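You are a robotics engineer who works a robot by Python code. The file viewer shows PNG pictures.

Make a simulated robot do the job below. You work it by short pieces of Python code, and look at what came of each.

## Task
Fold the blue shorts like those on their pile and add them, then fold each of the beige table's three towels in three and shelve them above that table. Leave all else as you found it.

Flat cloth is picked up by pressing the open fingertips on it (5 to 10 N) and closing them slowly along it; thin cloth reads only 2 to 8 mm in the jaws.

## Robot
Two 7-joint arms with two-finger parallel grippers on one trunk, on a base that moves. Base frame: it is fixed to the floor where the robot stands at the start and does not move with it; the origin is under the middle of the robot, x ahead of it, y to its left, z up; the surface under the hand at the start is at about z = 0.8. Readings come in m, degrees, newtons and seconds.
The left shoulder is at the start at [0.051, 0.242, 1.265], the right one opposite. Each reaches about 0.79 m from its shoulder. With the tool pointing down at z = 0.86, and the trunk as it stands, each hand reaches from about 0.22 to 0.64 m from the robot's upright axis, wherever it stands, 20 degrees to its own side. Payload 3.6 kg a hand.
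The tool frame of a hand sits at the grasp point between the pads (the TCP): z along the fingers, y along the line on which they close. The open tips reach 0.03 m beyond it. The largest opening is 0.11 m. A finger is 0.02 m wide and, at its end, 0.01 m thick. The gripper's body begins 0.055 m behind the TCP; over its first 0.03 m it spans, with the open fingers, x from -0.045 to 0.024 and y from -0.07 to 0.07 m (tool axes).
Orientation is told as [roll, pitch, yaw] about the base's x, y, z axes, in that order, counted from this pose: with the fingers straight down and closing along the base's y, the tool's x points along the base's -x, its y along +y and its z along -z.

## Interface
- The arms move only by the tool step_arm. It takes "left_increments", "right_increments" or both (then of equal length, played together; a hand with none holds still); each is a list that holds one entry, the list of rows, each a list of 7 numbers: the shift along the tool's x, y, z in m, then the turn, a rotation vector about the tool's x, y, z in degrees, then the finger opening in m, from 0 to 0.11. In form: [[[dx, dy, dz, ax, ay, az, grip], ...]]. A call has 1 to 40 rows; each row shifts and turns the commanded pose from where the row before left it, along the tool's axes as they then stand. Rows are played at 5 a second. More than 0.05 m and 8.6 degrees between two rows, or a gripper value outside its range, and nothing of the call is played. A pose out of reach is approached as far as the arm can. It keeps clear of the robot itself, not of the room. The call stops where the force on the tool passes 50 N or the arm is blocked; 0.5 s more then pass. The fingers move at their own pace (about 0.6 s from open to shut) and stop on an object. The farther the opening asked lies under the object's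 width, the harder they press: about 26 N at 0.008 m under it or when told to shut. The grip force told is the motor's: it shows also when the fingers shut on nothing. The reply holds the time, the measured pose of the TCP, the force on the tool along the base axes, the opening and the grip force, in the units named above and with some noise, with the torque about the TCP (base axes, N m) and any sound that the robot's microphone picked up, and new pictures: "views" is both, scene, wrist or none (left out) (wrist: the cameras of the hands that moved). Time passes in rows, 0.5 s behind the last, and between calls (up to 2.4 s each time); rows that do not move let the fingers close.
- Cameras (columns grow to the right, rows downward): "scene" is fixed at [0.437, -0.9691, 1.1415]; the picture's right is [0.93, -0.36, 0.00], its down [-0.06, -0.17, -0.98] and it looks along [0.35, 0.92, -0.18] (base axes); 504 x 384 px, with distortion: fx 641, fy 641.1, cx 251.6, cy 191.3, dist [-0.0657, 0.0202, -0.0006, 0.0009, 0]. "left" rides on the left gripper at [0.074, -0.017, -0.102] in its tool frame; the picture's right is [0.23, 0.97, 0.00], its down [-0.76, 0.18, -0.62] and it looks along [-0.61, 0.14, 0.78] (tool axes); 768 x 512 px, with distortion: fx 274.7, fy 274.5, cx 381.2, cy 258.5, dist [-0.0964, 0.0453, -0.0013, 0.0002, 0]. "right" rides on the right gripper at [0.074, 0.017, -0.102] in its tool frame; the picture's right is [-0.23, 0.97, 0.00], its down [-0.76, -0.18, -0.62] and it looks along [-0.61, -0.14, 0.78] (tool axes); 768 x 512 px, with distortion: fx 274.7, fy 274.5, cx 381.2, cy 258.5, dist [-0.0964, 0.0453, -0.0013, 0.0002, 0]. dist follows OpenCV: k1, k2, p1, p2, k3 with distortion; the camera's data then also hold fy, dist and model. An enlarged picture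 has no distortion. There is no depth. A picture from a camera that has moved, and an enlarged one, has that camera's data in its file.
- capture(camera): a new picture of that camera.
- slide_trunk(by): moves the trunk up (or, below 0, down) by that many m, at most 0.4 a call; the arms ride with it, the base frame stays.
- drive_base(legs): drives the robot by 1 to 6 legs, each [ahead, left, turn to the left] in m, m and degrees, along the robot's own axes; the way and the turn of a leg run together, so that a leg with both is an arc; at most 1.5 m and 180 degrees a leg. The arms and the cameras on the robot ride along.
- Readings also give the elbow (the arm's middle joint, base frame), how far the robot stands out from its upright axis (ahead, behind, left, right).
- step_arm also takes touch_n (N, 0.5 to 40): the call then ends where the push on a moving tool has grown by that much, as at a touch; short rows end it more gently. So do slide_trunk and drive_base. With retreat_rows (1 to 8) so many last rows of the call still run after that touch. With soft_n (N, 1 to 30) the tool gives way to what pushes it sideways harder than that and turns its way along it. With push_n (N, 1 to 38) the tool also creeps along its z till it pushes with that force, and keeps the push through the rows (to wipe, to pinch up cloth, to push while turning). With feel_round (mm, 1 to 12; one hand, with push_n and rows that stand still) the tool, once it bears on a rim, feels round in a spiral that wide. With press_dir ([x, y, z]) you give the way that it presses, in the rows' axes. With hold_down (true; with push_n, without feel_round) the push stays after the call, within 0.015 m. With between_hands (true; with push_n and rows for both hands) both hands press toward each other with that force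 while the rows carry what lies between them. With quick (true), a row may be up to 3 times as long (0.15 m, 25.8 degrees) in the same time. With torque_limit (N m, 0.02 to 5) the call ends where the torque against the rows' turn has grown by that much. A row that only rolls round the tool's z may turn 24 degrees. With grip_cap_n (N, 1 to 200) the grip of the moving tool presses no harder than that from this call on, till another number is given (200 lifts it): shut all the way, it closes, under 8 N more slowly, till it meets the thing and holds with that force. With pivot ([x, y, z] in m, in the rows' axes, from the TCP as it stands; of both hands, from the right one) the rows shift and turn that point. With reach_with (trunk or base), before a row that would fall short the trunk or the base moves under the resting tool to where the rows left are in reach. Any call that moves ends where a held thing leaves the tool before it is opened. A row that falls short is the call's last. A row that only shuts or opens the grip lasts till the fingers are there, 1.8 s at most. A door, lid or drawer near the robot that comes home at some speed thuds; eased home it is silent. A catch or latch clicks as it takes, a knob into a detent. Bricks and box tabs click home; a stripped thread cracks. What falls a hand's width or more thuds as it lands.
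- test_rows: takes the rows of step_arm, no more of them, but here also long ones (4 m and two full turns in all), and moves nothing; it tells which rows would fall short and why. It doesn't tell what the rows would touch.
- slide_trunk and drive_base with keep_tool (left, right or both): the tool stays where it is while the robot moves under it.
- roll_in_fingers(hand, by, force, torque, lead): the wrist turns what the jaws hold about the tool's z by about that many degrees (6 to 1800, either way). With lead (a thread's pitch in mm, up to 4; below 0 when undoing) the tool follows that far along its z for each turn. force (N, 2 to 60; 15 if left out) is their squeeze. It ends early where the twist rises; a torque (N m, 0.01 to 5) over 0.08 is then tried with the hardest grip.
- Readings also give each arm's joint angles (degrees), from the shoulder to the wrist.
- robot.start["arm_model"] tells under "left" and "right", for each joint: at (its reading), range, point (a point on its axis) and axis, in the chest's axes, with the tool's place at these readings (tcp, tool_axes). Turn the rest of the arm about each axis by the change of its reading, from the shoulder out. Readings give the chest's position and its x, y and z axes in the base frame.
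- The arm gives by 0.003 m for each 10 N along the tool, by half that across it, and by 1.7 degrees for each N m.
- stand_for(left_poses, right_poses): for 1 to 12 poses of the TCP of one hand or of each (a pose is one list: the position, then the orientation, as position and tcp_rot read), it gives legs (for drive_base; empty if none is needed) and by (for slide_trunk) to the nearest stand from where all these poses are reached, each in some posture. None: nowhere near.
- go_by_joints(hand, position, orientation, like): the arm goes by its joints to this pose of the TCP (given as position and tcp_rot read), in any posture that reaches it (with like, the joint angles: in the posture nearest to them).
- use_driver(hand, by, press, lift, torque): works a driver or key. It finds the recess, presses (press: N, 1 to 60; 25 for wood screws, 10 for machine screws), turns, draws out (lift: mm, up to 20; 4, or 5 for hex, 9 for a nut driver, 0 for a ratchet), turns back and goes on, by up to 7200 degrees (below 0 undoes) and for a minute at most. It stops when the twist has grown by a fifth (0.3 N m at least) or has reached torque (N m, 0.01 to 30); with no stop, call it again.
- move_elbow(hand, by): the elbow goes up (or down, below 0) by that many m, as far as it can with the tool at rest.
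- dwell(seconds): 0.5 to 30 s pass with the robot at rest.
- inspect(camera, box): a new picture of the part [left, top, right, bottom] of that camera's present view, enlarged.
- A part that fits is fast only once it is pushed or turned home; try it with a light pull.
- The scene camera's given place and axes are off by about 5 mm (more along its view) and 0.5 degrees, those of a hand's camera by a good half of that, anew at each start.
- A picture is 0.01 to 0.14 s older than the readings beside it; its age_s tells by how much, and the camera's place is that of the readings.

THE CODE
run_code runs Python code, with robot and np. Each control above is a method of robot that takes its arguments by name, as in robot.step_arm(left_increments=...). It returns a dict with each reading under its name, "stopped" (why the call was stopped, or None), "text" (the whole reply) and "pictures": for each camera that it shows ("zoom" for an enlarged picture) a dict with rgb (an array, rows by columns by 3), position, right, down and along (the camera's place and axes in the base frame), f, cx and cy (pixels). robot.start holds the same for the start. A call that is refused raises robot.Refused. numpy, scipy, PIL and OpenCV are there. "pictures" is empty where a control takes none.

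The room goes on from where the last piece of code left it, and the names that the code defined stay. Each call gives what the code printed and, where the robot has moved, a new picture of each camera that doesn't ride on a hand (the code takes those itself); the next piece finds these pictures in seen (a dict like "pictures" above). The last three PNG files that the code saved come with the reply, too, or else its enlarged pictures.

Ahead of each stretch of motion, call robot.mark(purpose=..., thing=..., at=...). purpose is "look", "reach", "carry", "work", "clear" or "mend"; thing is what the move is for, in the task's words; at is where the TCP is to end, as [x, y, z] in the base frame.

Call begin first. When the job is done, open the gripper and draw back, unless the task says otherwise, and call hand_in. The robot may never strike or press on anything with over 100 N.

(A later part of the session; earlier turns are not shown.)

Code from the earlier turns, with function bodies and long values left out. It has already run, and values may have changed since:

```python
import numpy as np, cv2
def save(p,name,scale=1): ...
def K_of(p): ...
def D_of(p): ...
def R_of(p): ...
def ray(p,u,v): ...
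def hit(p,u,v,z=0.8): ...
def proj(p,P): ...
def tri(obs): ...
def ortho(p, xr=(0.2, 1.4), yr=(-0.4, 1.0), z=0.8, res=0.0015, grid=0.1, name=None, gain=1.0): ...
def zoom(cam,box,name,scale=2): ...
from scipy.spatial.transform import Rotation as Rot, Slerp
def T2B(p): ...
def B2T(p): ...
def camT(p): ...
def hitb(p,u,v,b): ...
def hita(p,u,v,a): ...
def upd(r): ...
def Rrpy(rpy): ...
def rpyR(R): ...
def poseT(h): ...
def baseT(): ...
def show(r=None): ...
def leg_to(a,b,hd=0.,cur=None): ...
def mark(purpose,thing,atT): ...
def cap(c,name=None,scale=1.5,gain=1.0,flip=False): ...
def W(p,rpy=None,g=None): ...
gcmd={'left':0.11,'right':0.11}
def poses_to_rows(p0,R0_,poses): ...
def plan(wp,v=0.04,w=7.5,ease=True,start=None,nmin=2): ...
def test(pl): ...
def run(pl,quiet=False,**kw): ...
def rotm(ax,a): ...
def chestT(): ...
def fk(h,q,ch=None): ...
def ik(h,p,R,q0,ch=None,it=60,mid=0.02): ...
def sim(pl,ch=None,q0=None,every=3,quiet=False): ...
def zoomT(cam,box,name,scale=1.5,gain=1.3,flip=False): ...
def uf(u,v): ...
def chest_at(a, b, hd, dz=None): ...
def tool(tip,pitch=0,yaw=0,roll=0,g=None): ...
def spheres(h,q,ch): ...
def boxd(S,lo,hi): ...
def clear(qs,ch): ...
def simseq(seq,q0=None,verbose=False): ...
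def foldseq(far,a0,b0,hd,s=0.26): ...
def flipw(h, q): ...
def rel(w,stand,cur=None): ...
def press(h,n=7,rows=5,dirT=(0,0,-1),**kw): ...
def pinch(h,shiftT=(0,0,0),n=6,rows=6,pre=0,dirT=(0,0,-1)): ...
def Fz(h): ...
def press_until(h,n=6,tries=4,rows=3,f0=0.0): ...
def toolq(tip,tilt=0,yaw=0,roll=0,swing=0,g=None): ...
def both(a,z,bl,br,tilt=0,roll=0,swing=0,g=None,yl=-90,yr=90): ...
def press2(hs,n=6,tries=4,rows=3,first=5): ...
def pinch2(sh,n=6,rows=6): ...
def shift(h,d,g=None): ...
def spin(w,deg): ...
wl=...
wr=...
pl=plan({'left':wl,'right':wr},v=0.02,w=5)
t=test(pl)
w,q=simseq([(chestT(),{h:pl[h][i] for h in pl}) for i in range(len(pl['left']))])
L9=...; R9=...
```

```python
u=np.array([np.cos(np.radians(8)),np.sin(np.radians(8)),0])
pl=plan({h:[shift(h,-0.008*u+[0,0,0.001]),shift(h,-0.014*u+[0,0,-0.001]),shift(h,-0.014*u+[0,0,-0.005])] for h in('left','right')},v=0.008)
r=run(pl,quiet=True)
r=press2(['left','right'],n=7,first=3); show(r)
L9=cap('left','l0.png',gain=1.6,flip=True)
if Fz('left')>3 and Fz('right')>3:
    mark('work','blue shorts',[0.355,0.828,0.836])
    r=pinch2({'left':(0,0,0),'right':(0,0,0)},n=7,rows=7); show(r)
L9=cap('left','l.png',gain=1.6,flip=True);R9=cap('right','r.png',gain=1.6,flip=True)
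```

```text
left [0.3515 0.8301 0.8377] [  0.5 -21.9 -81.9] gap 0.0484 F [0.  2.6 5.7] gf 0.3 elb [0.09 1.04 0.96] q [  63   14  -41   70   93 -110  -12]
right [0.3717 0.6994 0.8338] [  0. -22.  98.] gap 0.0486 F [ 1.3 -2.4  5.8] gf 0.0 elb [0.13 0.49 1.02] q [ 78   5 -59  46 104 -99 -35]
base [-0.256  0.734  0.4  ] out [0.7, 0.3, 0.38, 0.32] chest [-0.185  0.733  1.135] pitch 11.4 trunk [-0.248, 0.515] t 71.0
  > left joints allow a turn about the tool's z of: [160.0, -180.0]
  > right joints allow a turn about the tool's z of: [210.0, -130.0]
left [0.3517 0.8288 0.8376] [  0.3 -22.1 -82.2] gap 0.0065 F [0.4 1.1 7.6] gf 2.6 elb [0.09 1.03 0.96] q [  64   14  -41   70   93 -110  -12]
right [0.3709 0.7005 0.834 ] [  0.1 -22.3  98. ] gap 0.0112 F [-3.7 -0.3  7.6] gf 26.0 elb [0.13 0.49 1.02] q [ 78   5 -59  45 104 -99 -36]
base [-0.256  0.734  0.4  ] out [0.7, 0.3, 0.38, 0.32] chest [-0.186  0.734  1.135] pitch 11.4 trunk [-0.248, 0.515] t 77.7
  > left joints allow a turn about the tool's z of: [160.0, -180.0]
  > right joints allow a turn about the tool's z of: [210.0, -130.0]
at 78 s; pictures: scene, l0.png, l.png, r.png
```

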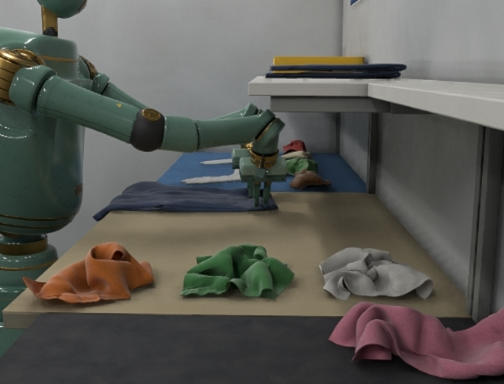

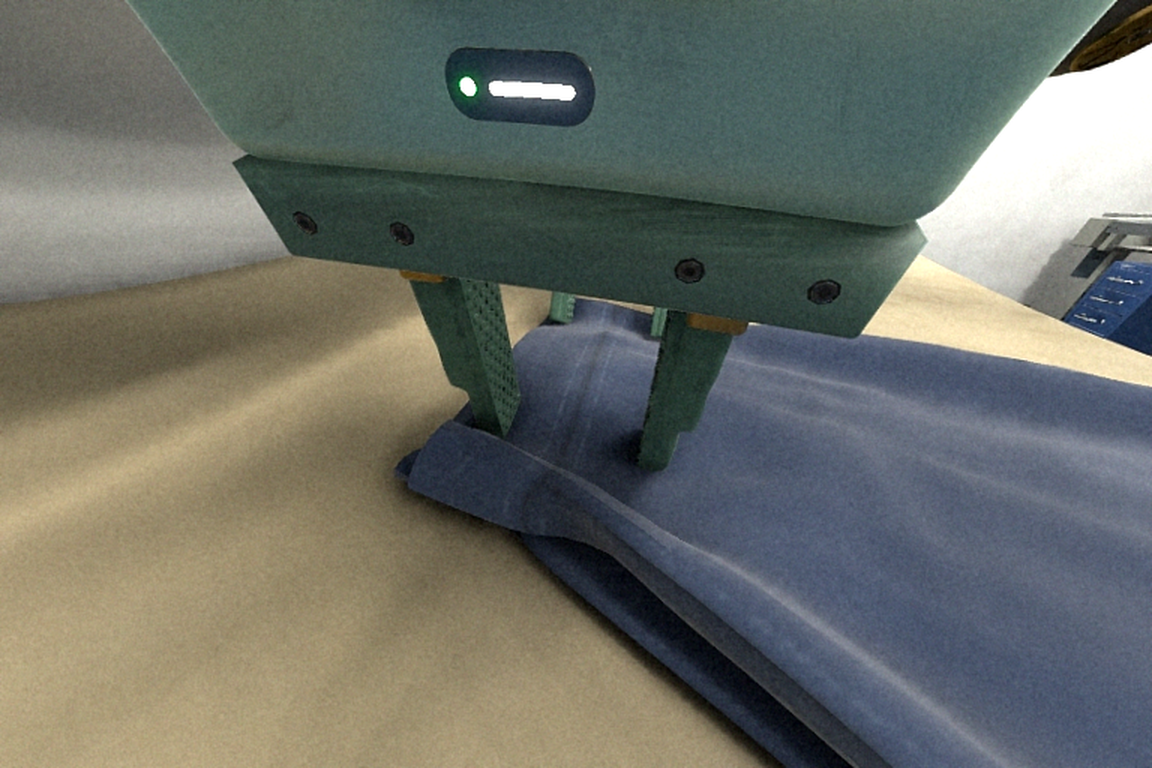

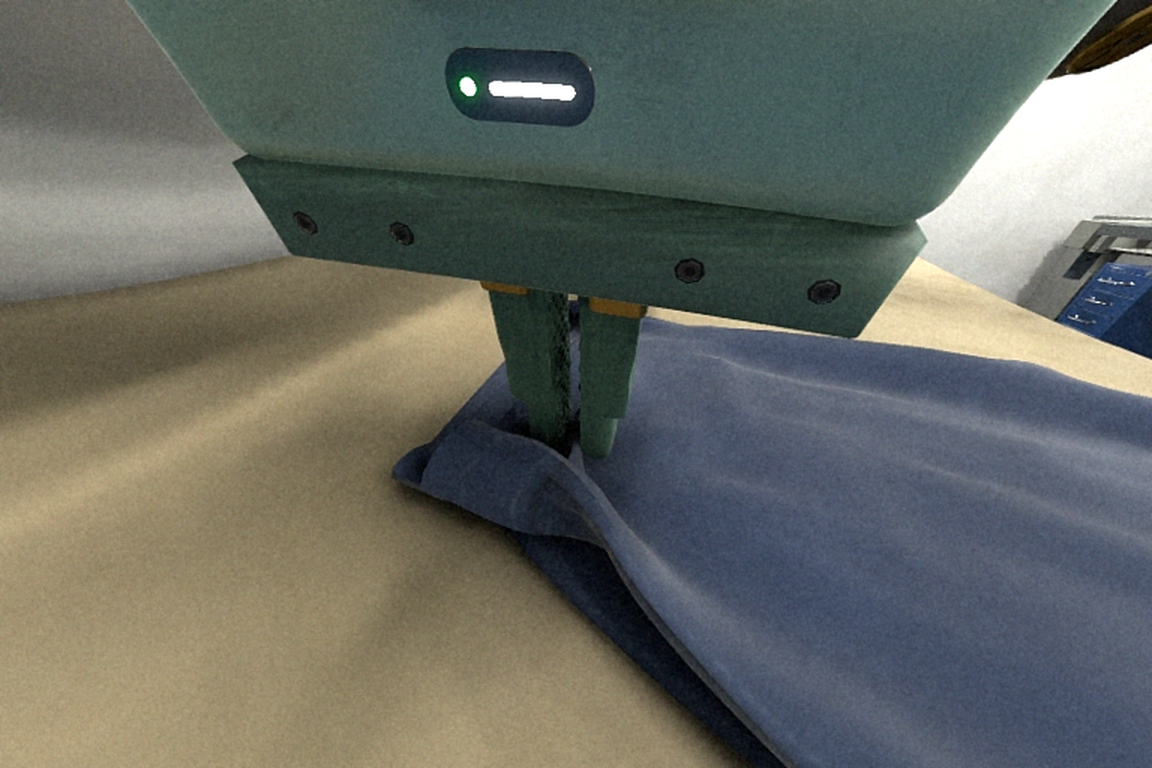

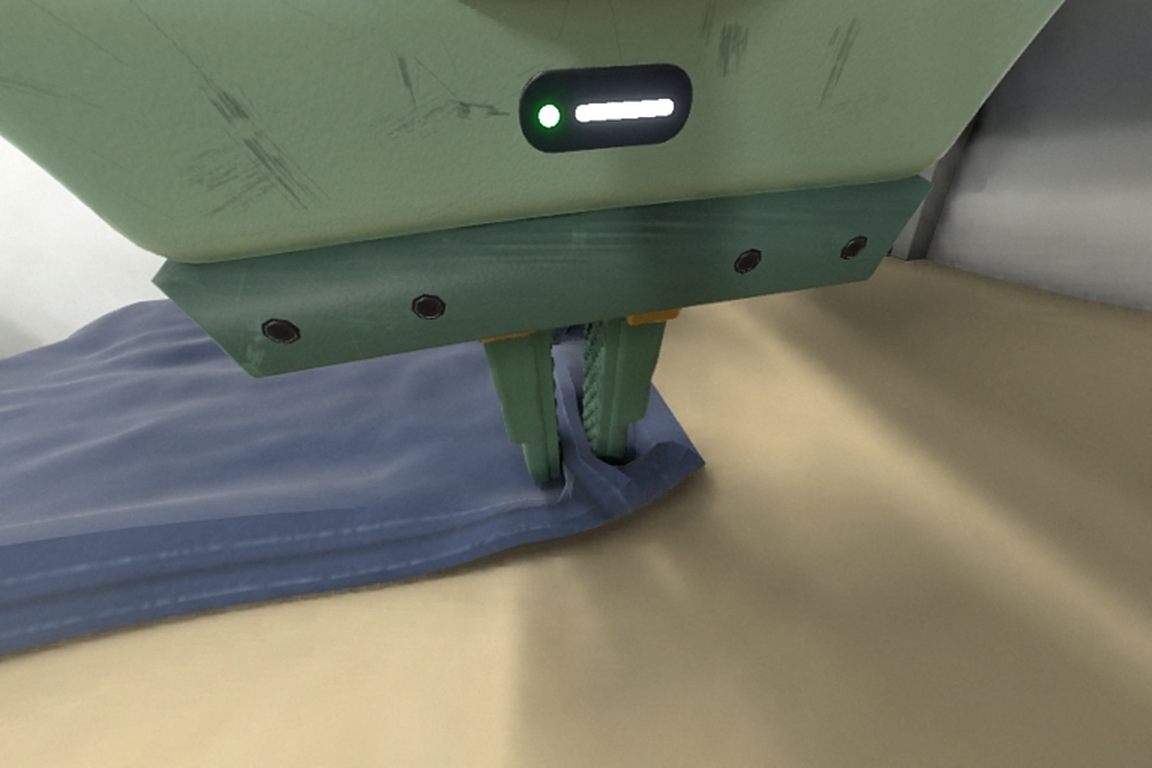

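```python
def tipT(h):
    p,R=poseT(h); return p+0.03*R[:,2]
print(tipT('left'),tipT('right'))
tl,tr=tipT('left'),tipT('right')
wl=[spin(toolq(tl+[-0.005,0,0.012],3,-90,-21),8),spin(toolq(tl+[-0.03,-0.002,0.05],20,-90,-16),5)]
wr=[spin(toolq(tr+[-0.005,0,0.012],3,90,21),8),spin(toolq(tr+[-0.038,-0.002,0.052],20,90,16),5)]
pl=plan({'left':wl,'right':wr},v=0.015,w=5); t=test(pl)
w,q=simseq([(chestT(),{h:pl[h][i] for h in pl}) for i in range(len(pl['left']))]); print(w)
if 'every row' in t and w['shelf']>0.022:
    mark('carry','blue shorts',[0.43,0.55,1.2])
    r=run(pl); 
    L9=cap('left','l.png',gain=1.6,flip=True);R9=cap('right','r.png',gain=1.6,flip=True)
    z=zoomT('scene',[160,110,310,230],'z1.png',scale=2,gain=1.8)
```

```text
[0.35339354 0.81766875 0.80980452] [0.3692915  0.71174318 0.80624375]
7 rows: every row is in reach
{'err': 0.0, 'ang': 0.0, 'arms': 0.074, 'shelf': 0.026, 'table': 0.08, 'elbow': 49.382, 'lim': 29.406}
left [0.3126 0.8219 0.8827] [ 19.6 -15.8 -84.7] gap 0.0023 F [ 0.1  0.1 -0.6] gf 25.8 elb [0.07 1.07 0.95] q [  60   21  -47  100   80 -113    7]
right [0.323  0.7019 0.8814] [-20.  -15.6  94.8] gap 0.0108 F [ 0.3  0.5 -0.1] gf 25.8 elb [0.11 0.41 1.  ] q [ 74  20 -66  92  83 -95  -1]
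base [-0.256  0.734  0.4  ] out [0.62, 0.3, 0.41, 0.4] chest [-0.184  0.734  1.135] pitch 11.5 trunk [-0.248, 0.515] t 79.7
  > left joints allow a turn about the tool's z of: [180.0, -190.0]
  > right joints allow a turn about the tool's z of: [170.0, -170.0]
at 80 s; pictures: scene, l.png, r.png, z1.png
```

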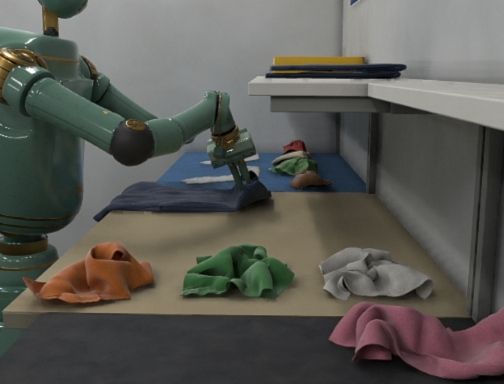

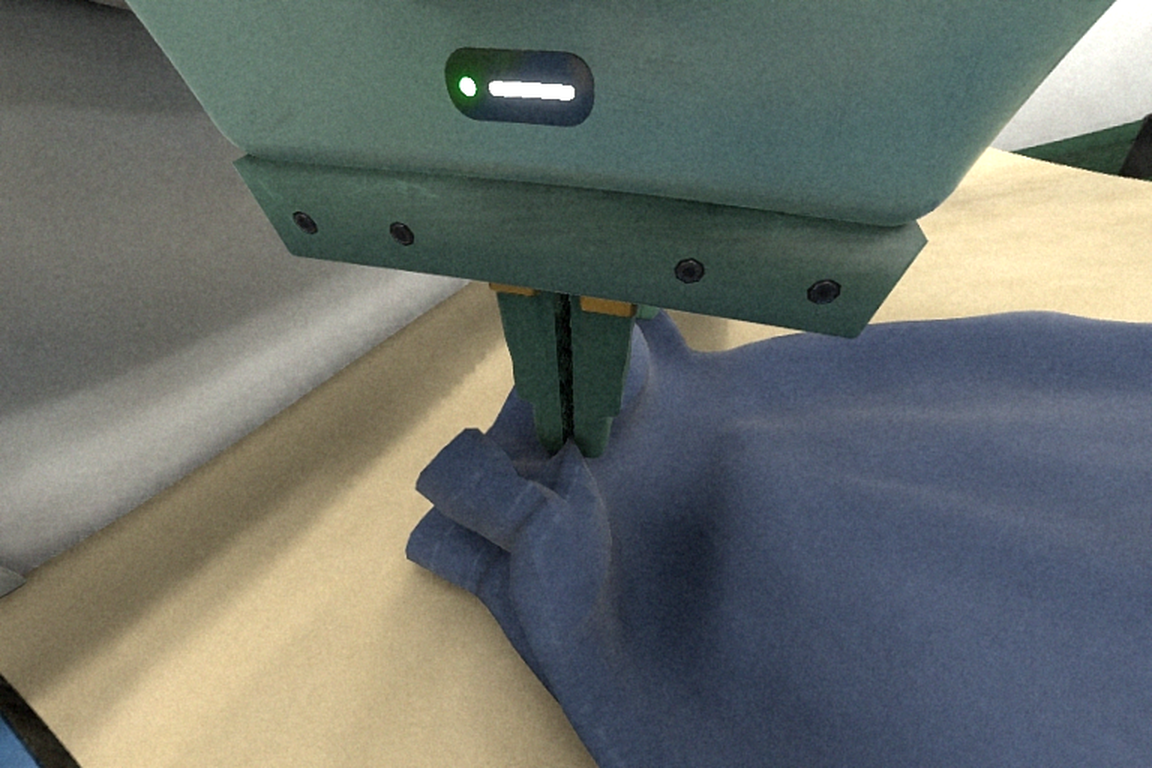

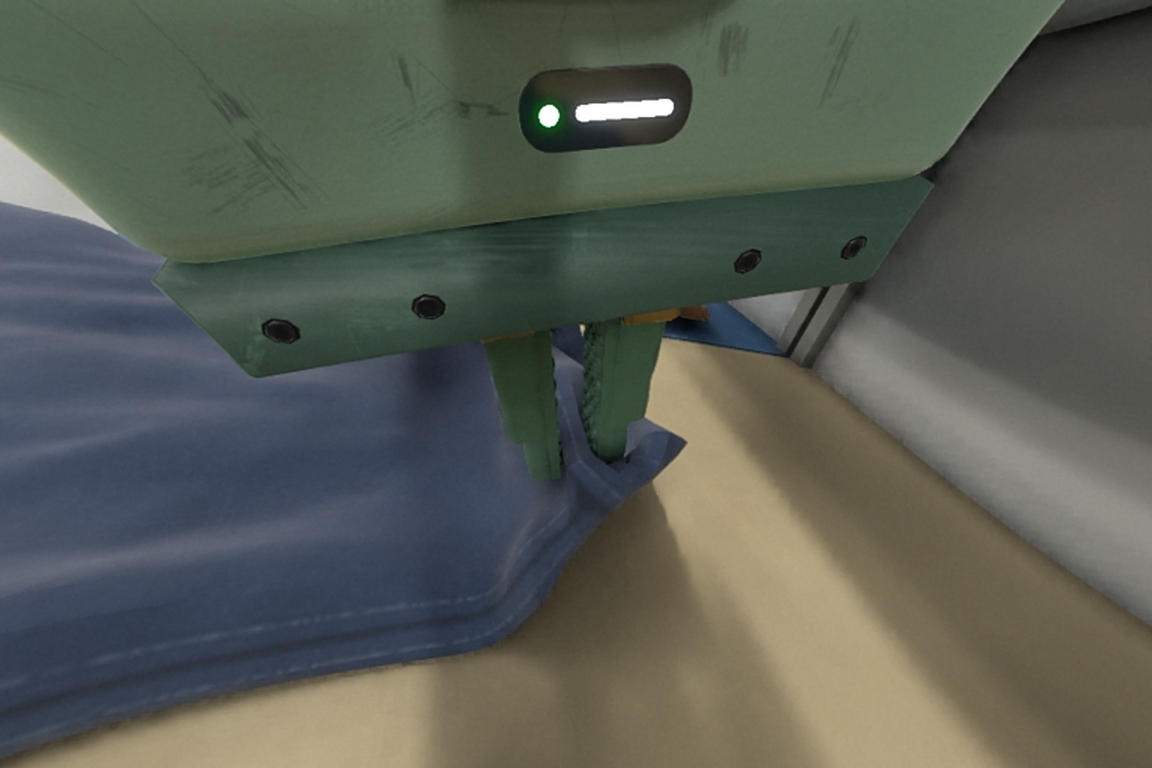

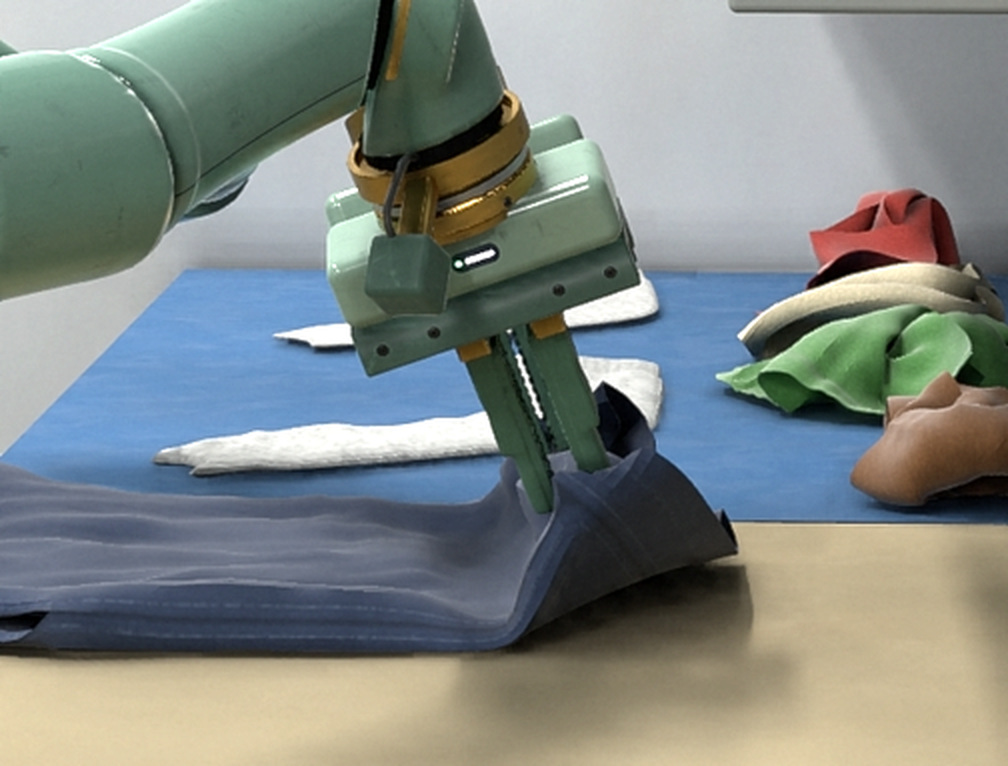

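```python
mark('mend','blue shorts',[0.36,0.83,0.85])
wl=[spin(toolq([0.342,0.818,0.828],10,-90,-19,g=0.0),7),spin(toolq([0.348,0.818,0.822],8,-90,-19,g=0.0),7)]
wr=[spin(toolq([0.355,0.711,0.835],10,90,19),7),spin(toolq([0.361,0.711,0.826],8,90,20),7)]
pl=plan({'left':wl,'right':wr},v=0.015,w=5); r=run(pl,quiet=True)
pl=plan({'left':[spin(toolq([0.346,0.818,0.83],9,-90,-19,g=0.035),7),spin(toolq([0.345,0.818,0.842],12,-90,-19,g=0.08),7)]},v=0.005,w=5); r=run(pl)
L9=cap('left','l.png',gain=1.6,flip=True);R9=cap('right','r.png',gain=1.6,flip=True)
z=zoomT('scene',[160,110,310,230],'z1.png',scale=2,gain=1.8)
```

```text
left [0.3374 0.8271 0.8689] [ 12.  -19.1 -83. ] gap 0.0796 F [ 0.1  0.4 -0.2] gf 0.0 elb [0.08 1.06 0.95] q [  62   19  -44   88   85 -109   -1]
right [0.3584 0.6989 0.854 ] [ -8.3 -20.   97.2] gap 0.011 F [-0.4  0.1  0.1] gf 25.8 elb [0.12 0.44 1.01] q [ 75  13 -62  68  97 -95 -22]
base [-0.256  0.734  0.4  ] out [0.67, 0.3, 0.4, 0.37] chest [-0.184  0.734  1.135] pitch 11.5 trunk [-0.248, 0.515] t 83.3
  > left joints allow a turn about the tool's z of: [170.0, -170.0]
at 83 s; pictures: scene, l.png, r.png, z1.png
```

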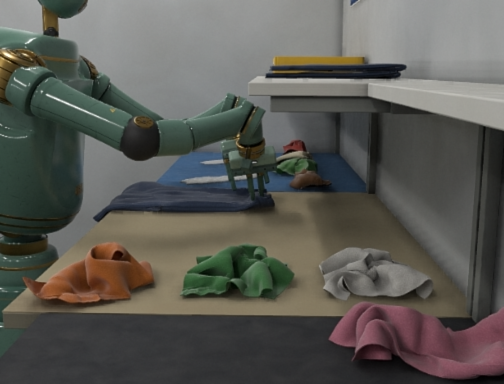

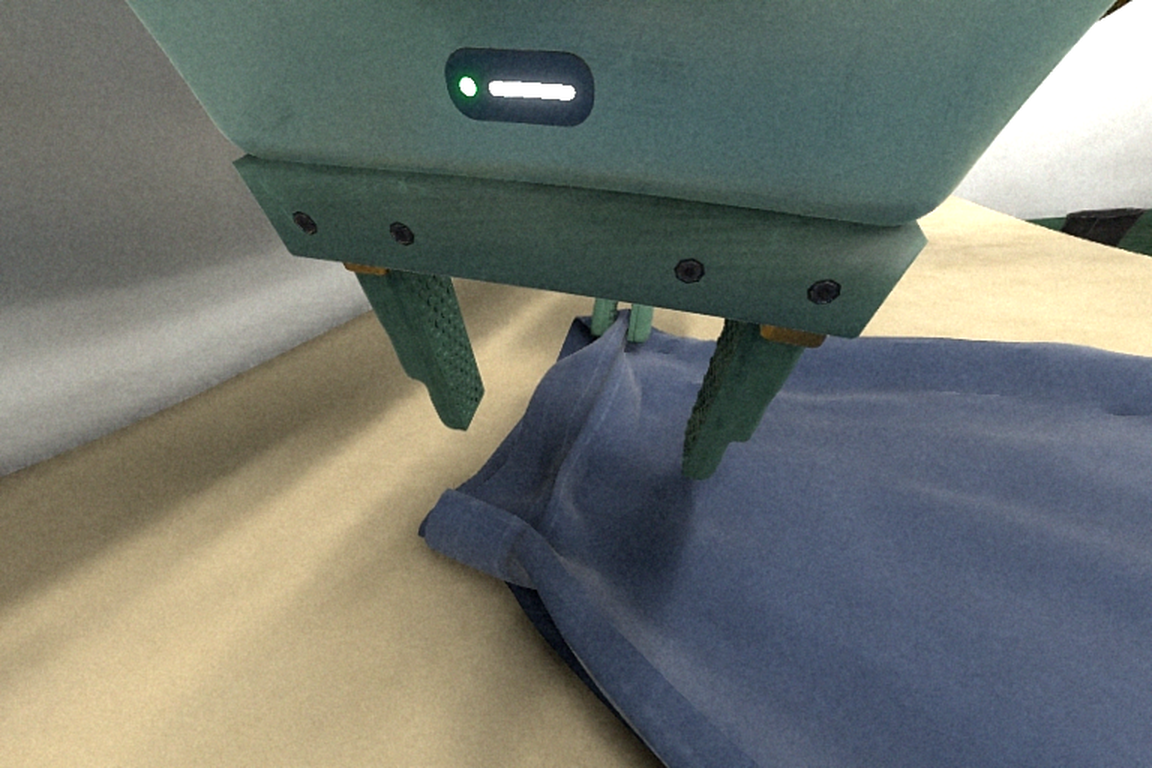

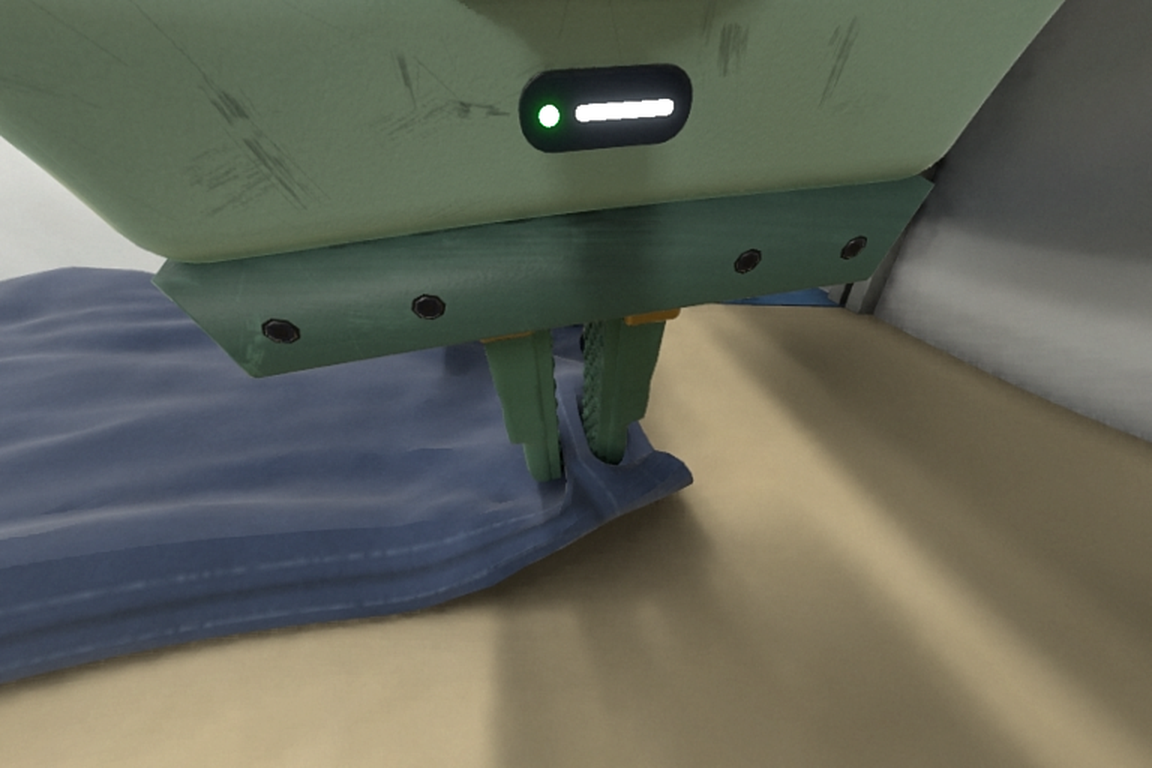

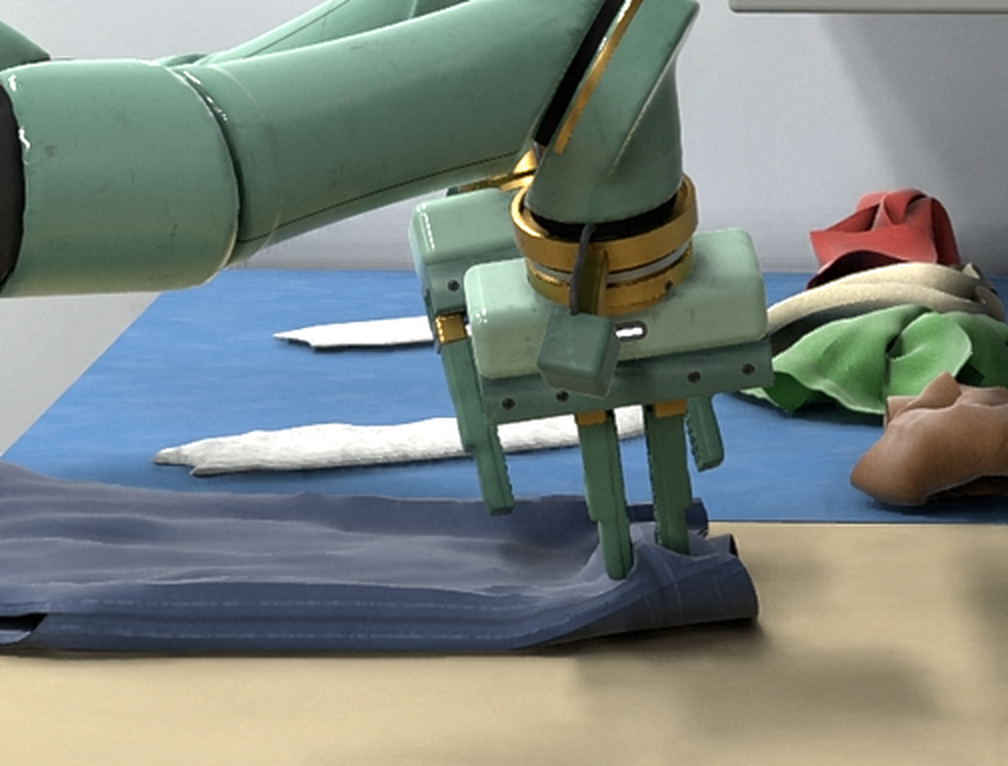

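```python
E=[hit(L9,*uf(u,v),z) for u,v,z in[(419,532,0.804),(460,488,0.806),(500,450,0.806),(525,412,0.808)]]; print(np.round(E,3))
ea=E[1][0]+ (0.0)
c=np.array([ea+0.009-0.037,0.818,0.815]); print(c)
wl=[spin(toolq(c+[0,0,0.012],5,-90,-21,g=0.076),7),spin(toolq(c+[0,0,0.001],-3,-90,-21,g=0.076),7)]
pl=plan({'left':wl},v=0.012,w=5); t=test(pl)
w,q=simseq([(chestT(),{h:pl[h][i] for h in pl}) for i in range(len(pl['left']))]); print(w)
if 'every row' in t and w['shelf']>0.02:
    r=run(pl,quiet=True); r=press_until('left',n=6); show(r)
    L10=cap('left','l.png',gain=1.6,flip=True)
```

```text
[[0.41  0.85  0.804]
 [0.408 0.824 0.806]
 [0.404 0.795 0.806]
 [0.407 0.764 0.808]]
[0.37954096 0.818      0.815     ]
7 rows: every row is in reach
{'err': 0.0, 'ang': 0.0, 'arms': 0.094, 'shelf': 0.016, 'table': 0.084, 'elbow': 53.055, 'lim': 33.233}
at 83 s; pictures: scene
```

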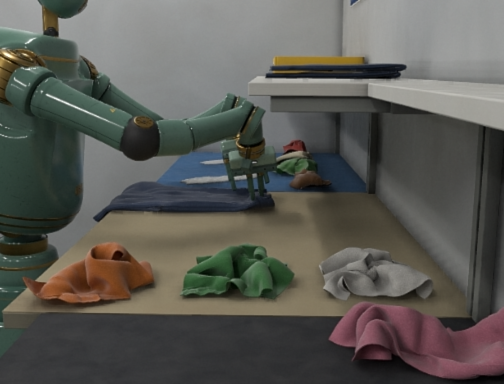

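```python
c=np.array([0.378,0.808,0.814])
wl=[spin(toolq(c+[-0.002,0,0.014],7,-90,-17,g=0.076),5),spin(toolq(c+[0,0,0.0],-3,-90,-16,g=0.076),5)]
pl=plan({'left':wl},v=0.012,w=5); t=test(pl)
w,q=simseq([(chestT(),{h:pl[h][i] for h in pl}) for i in range(len(pl['left']))]); print(w)
if 'every row' in t and w['shelf']>0.02:
    r=run(pl,quiet=True); r=press_until('left',n=6); show(r)
    L10=cap('left','l.png',gain=1.6,flip=True)
```

```text
8 rows: every row is in reach
{'err': 0.0, 'ang': 0.0, 'arms': 0.081, 'shelf': 0.023, 'table': 0.085, 'elbow': 49.43, 'lim': 30.104}
left [0.3793 0.8164 0.8344] [ -3.  -16.  -84.8] gap 0.0767 F [-0.8  0.2  5.8] gf 0.6 elb [0.12 0.99 1.  ] q [  73    6  -44   48   92 -112  -20]
right [0.358  0.6989 0.8542] [ -8.4 -20.   97.2] gap 0.011 F [-0.4  0.4  0.4] gf 26.6 elb [0.12 0.44 1.01] q [ 75  13 -62  67  97 -95 -22]
base [-0.256  0.734  0.4  ] out [0.7, 0.3, 0.33, 0.37] chest [-0.185  0.734  1.135] pitch 11.4 trunk [-0.248, 0.515] t 87.2
  > left joints allow a turn about the tool's z of: [150.0, -190.0]
at 87 s; pictures: scene, l.png
```

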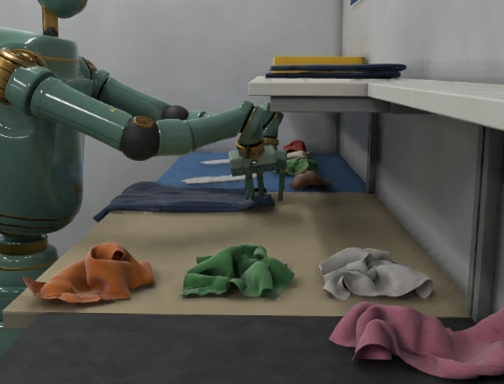

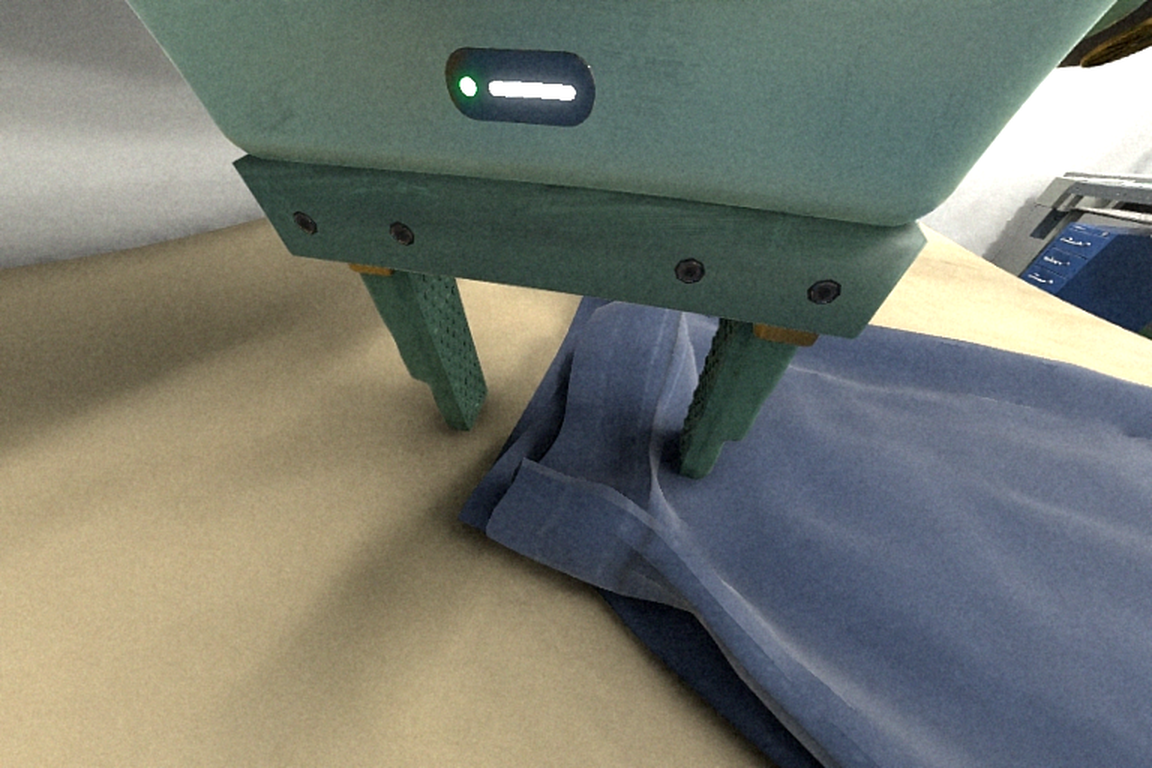

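```python
def pinch_to(h,w,n=6,rows=7,dirT=(0,0,-1)):
    p,R=poseT(h); g0=gcmd[h]; sl=Slerp([0,1],Rot.from_matrix([R,w[1]]))
    ps=[(p+(w[0]-p)*t,sl(t).as_matrix(),g0*(1-t)) for t in np.arange(1,rows+1)/rows]; ps.append(ps[-1])
    r=upd(robot.step_arm(**{h+'_increments':[poses_to_rows(p,R,ps)]},push_n=n,press_dir=[float(x) for x in R.T@np.array(dirT,float)])); gcmd[h]=0.0; return r
tl=tipT('left')
r=pinch_to('left',spin(toolq(tl+[-0.022,-0.002,0],-7,-90,-16),5),n=6,rows=8); show(r)
L10=cap('left','l.png',gain=1.6,flip=True)
```

```text
left [0.359  0.8132 0.8383] [ -7.1 -16.1 -85. ] gap 0.0077 F [-2.3 -0.1  9.8] gf 24.7 elb [0.12 0.99 1.  ] q [  72    6  -44   52   98 -118  -15]
right [0.3574 0.699  0.8541] [ -8.4 -20.   97.2] gap 0.011 F [-0.   0.1  0.3] gf 26.3 elb [0.12 0.44 1.01] q [ 75  13 -62  68  97 -95 -22]
base [-0.256  0.734  0.4  ] out [0.69, 0.3, 0.33, 0.37] chest [-0.185  0.733  1.135] pitch 11.4 trunk [-0.248, 0.515] t 89.9
  > left joints allow a turn about the tool's z of: [150.0, -190.0]
at 90 s; pictures: scene, l.png
```

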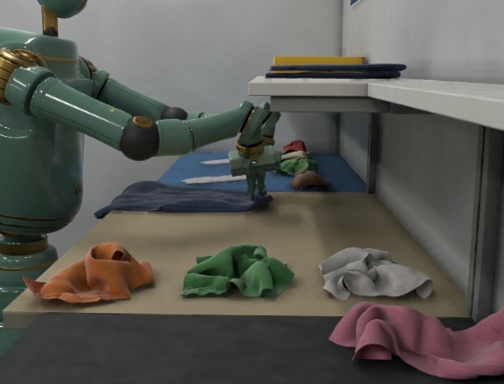

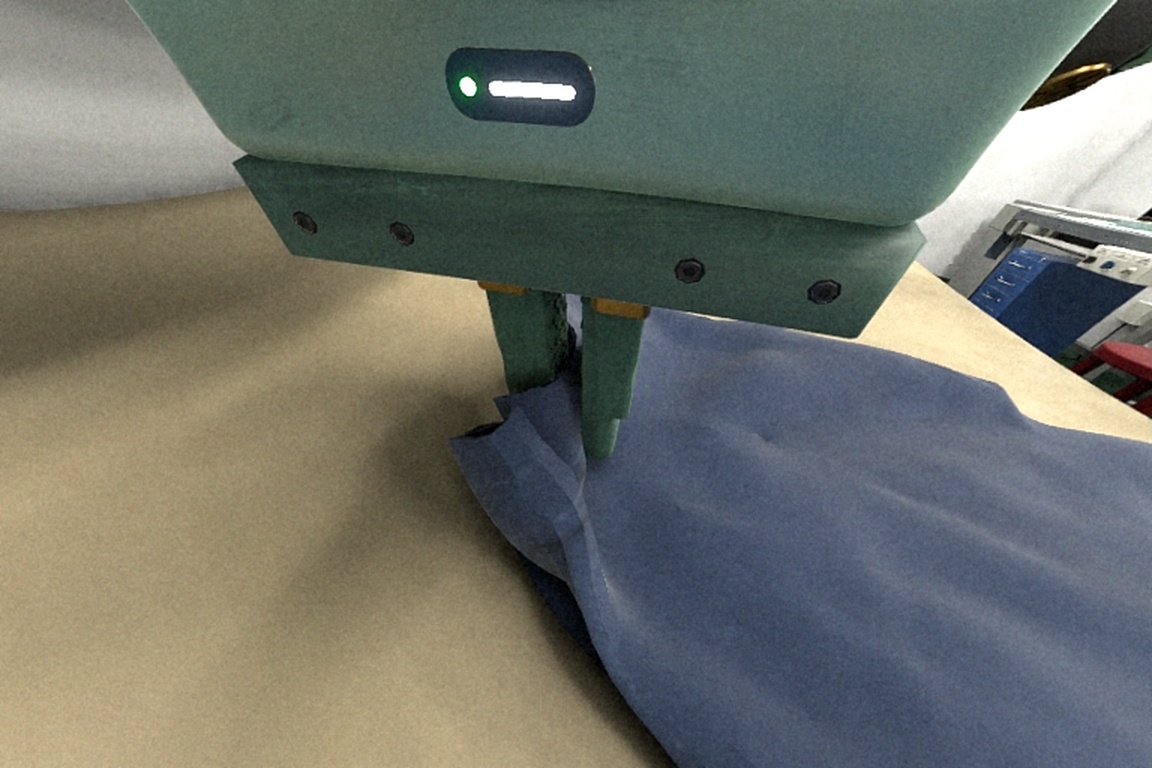

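```python
tl,tr=tipT('left'),tipT('right'); print(tl,tr)
wl=[spin(toolq(tl+[-0.006,0,0.008],2,-90,-17),5),spin(toolq([0.325,0.805,0.855],20,-90,-15),3),spin(toolq([0.26,0.80,0.95],32,-90,-10),0)]
wr=[spin(toolq(tr+[-0.006,0,0.0],10,90,20),6),spin(toolq([0.328,0.706,0.855],20,90,15),3),spin(toolq([0.26,0.70,0.95],32,90,10),0)]
pl=plan({'left':wl,'right':wr},v=0.022,w=5); t=test(pl)
w,q=simseq([(chestT(),{h:pl[h][i] for h in pl}) for i in range(len(pl['left']))]); print(w)
if 'every row' in t and w['shelf']>0.02:
    mark('carry','blue shorts',[0.43,0.55,1.2])
    r=run(pl); 
    L9=cap('left','l.png',gain=1.6,flip=True);R9=cap('right','r.png',gain=1.6,flip=True)
    z=zoomT('scene',[110,90,300,230],'z1.png',scale=2,gain=1.8)
```

```text
[0.35606389 0.80469726 0.80969764] [0.36043868 0.70966595 0.82621164]
13 rows: every row is in reach
{'err': 0.0, 'ang': 0.0, 'arms': 0.042, 'shelf': 0.032, 'table': 0.08, 'elbow': 56.25, 'lim': 21.652}
left [0.2442 0.8051 0.9696] [ 31.9  -9.8 -90. ] gap 0.0068 F [-0.1 -0.4 -1.6] gf 22.3 elb [0.09 1.08 0.99] q [  69   24  -55  123   90 -134   34]
right [0.246  0.6953 0.975 ] [-31.8 -10.1  90. ] gap 0.0106 F [-0.5  1.6 -0.1] gf 26.4 elb [0.12 0.39 1.06] q [  86   24  -73  119   90 -118   38]
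base [-0.256  0.734  0.4  ] out [0.53, 0.3, 0.42, 0.41] chest [-0.184  0.733  1.134] pitch 11.5 trunk [-0.248, 0.515] t 93.0
  > left joints allow a turn about the tool's z of: [200.0, -130.0]
  > right joints allow a turn about the tool's z of: [130.0, -210.0]
at 93 s; pictures: scene, l.png, r.png, z1.png
```

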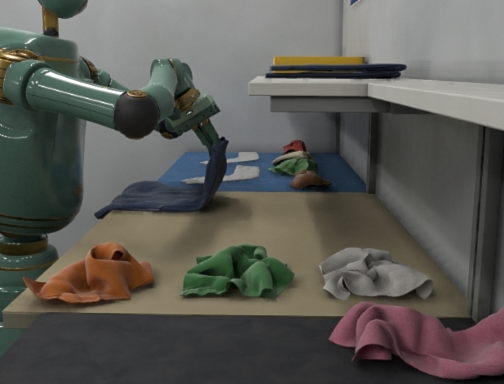

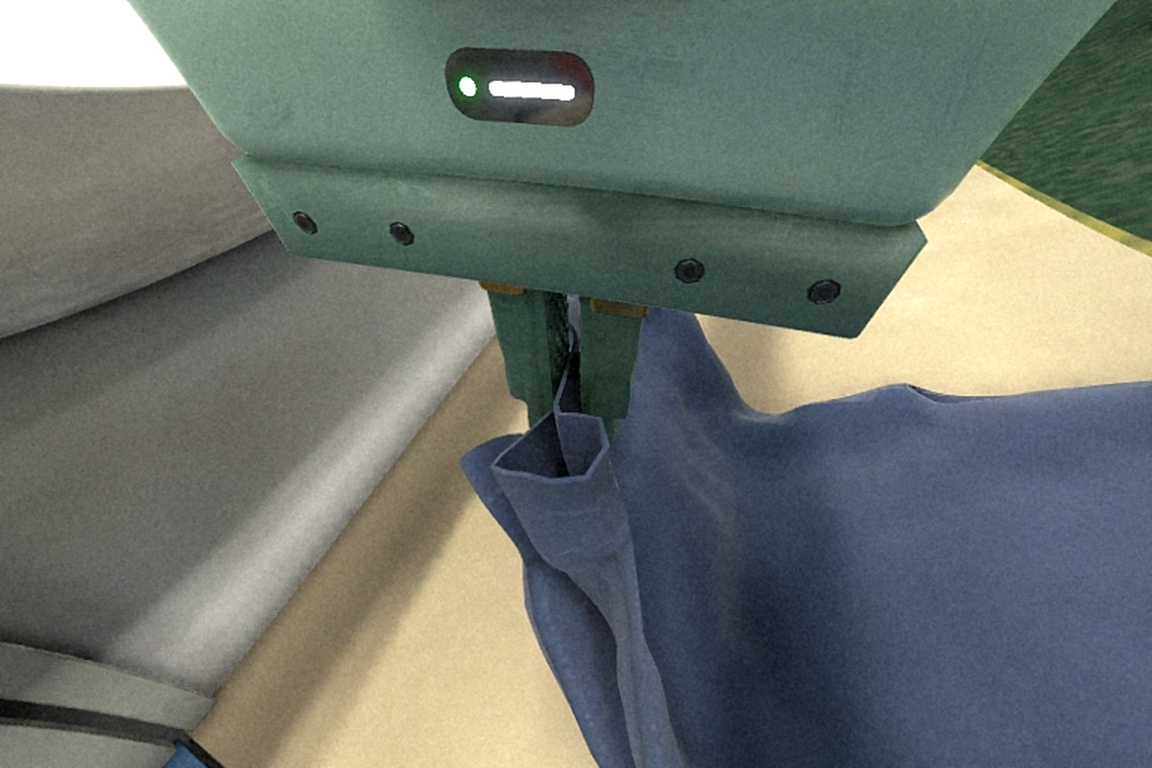

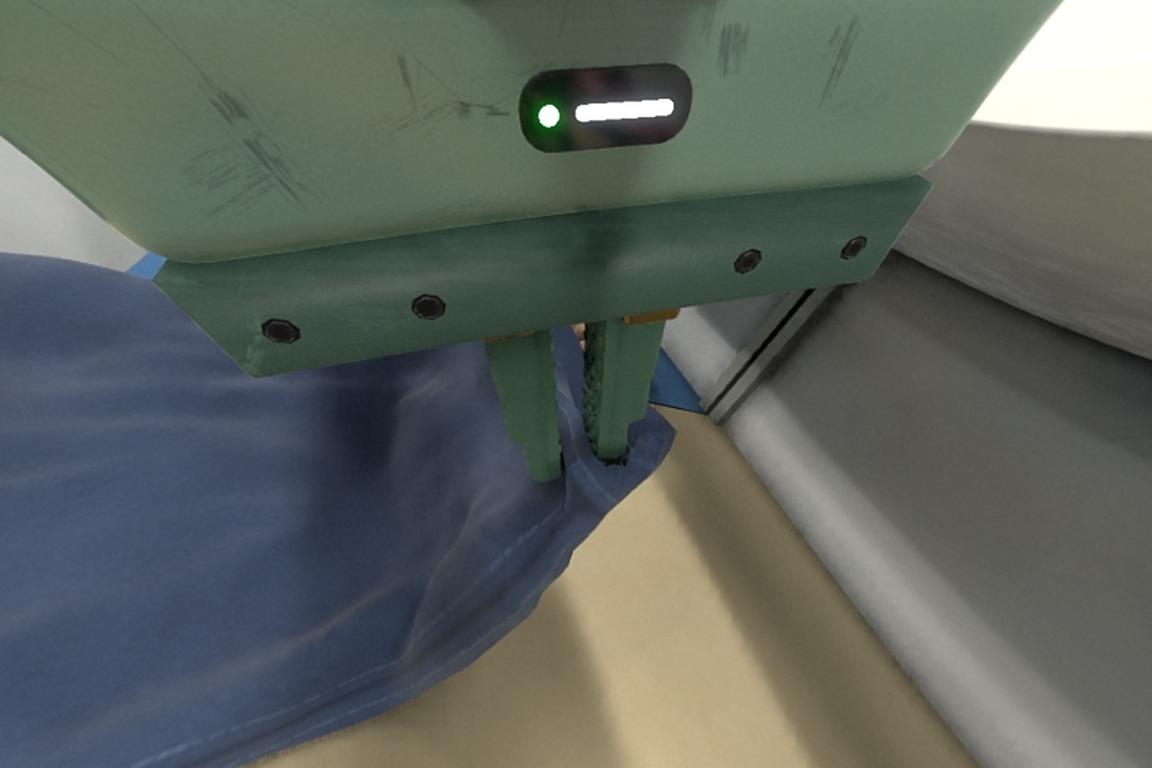

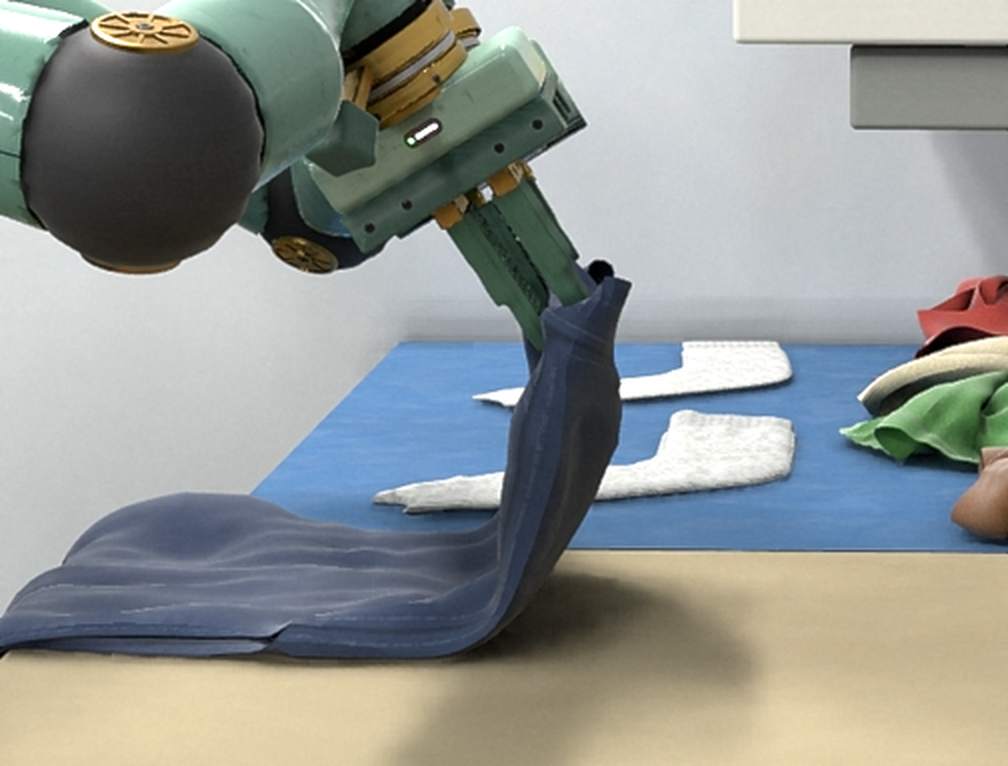

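```python
r=upd(robot.slide_trunk(by=0.17)); show(r)
def both2(a,z,bc,tilt,roll=0,swing=0,g=None,half=0.05): return both(a,z,bc+half,bc-half,tilt,roll,swing,g)
ws=[both2(0.25,1.30,0.75,55,6,4),both2(0.255,1.47,0.745,75,2,9),both2(0.26,1.61,0.74,88,0,12)]
pl=plan({h:[w[h] for w in ws] for h in('left','right')},v=0.035,w=5); t=test(pl)
w,q=simseq([(chestT(),{h:pl[h][i] for h in pl}) for i in range(len(pl['left']))]); print(w)
if 'every row' in t and w['shelf']>0.02 and not r['stopped']:
    r=run(pl)
    L9=cap('left','l.png',gain=1.4,flip=True);R9=cap('right','r.png',gain=1.4,flip=True)
    z=zoomT('scene',[150,0,310,120],'z1.png',scale=2,gain=1.8)
```

```text
left [0.245  0.8048 1.1387] [ 31.9  -9.8 -90.2] gap 0.007 F [-0.5 -0.6 -2.4] gf 22.0 elb [0.06 1.11 1.24] q [  79   30  -74  112   85 -105   23]
right [0.2458 0.6955 1.144 ] [-31.7 -10.1  90. ] gap 0.0108 F [-0.5  1.5 -0.3] gf 26.5 elb [0.08 0.39 1.28] q [ 88  25 -83 108  86 -99  27]
base [-0.256  0.734  0.4  ] out [0.53, 0.3, 0.44, 0.41] chest [-0.232  0.733  1.305] pitch 3.6 trunk [-0.418, 0.345] t 95.7
16 rows: every row is in reach
{'err': 0.0, 'ang': 0.0, 'arms': 0.035, 'shelf': 0.109, 'table': 0.362, 'elbow': 99.227, 'lim': 22.111}
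left [0.229  0.7964 1.6121] [ 8.830e+01  1.000e-01 -1.017e+02] gap 0.0067 F [ 0.1  0.2 -3.9] gf 21.4 elb [0.05 1.06 1.44] q [ 118   21  -55  100   74 -108    0]
right [0.2297 0.6838 1.6117] [-88.1   0.2 101.8] gap 0.0092 F [-0.2  0.9 -0.3] gf 23.3 elb [0.04 0.4  1.46] q [ 123   22  -62   99   75 -102    2]
base [-0.256  0.734  0.4  ] out [0.52, 0.3, 0.4, 0.4] chest [-0.232  0.734  1.304] pitch 3.6 trunk [-0.418, 0.345] t 99.9
  > left joints allow a turn about the tool's z of: [170.0, -210.0]
  > right joints allow a turn about the tool's z of: [210.0, -180.0]
at 102 s; pictures: scene, l.png, r.png, z1.png
```

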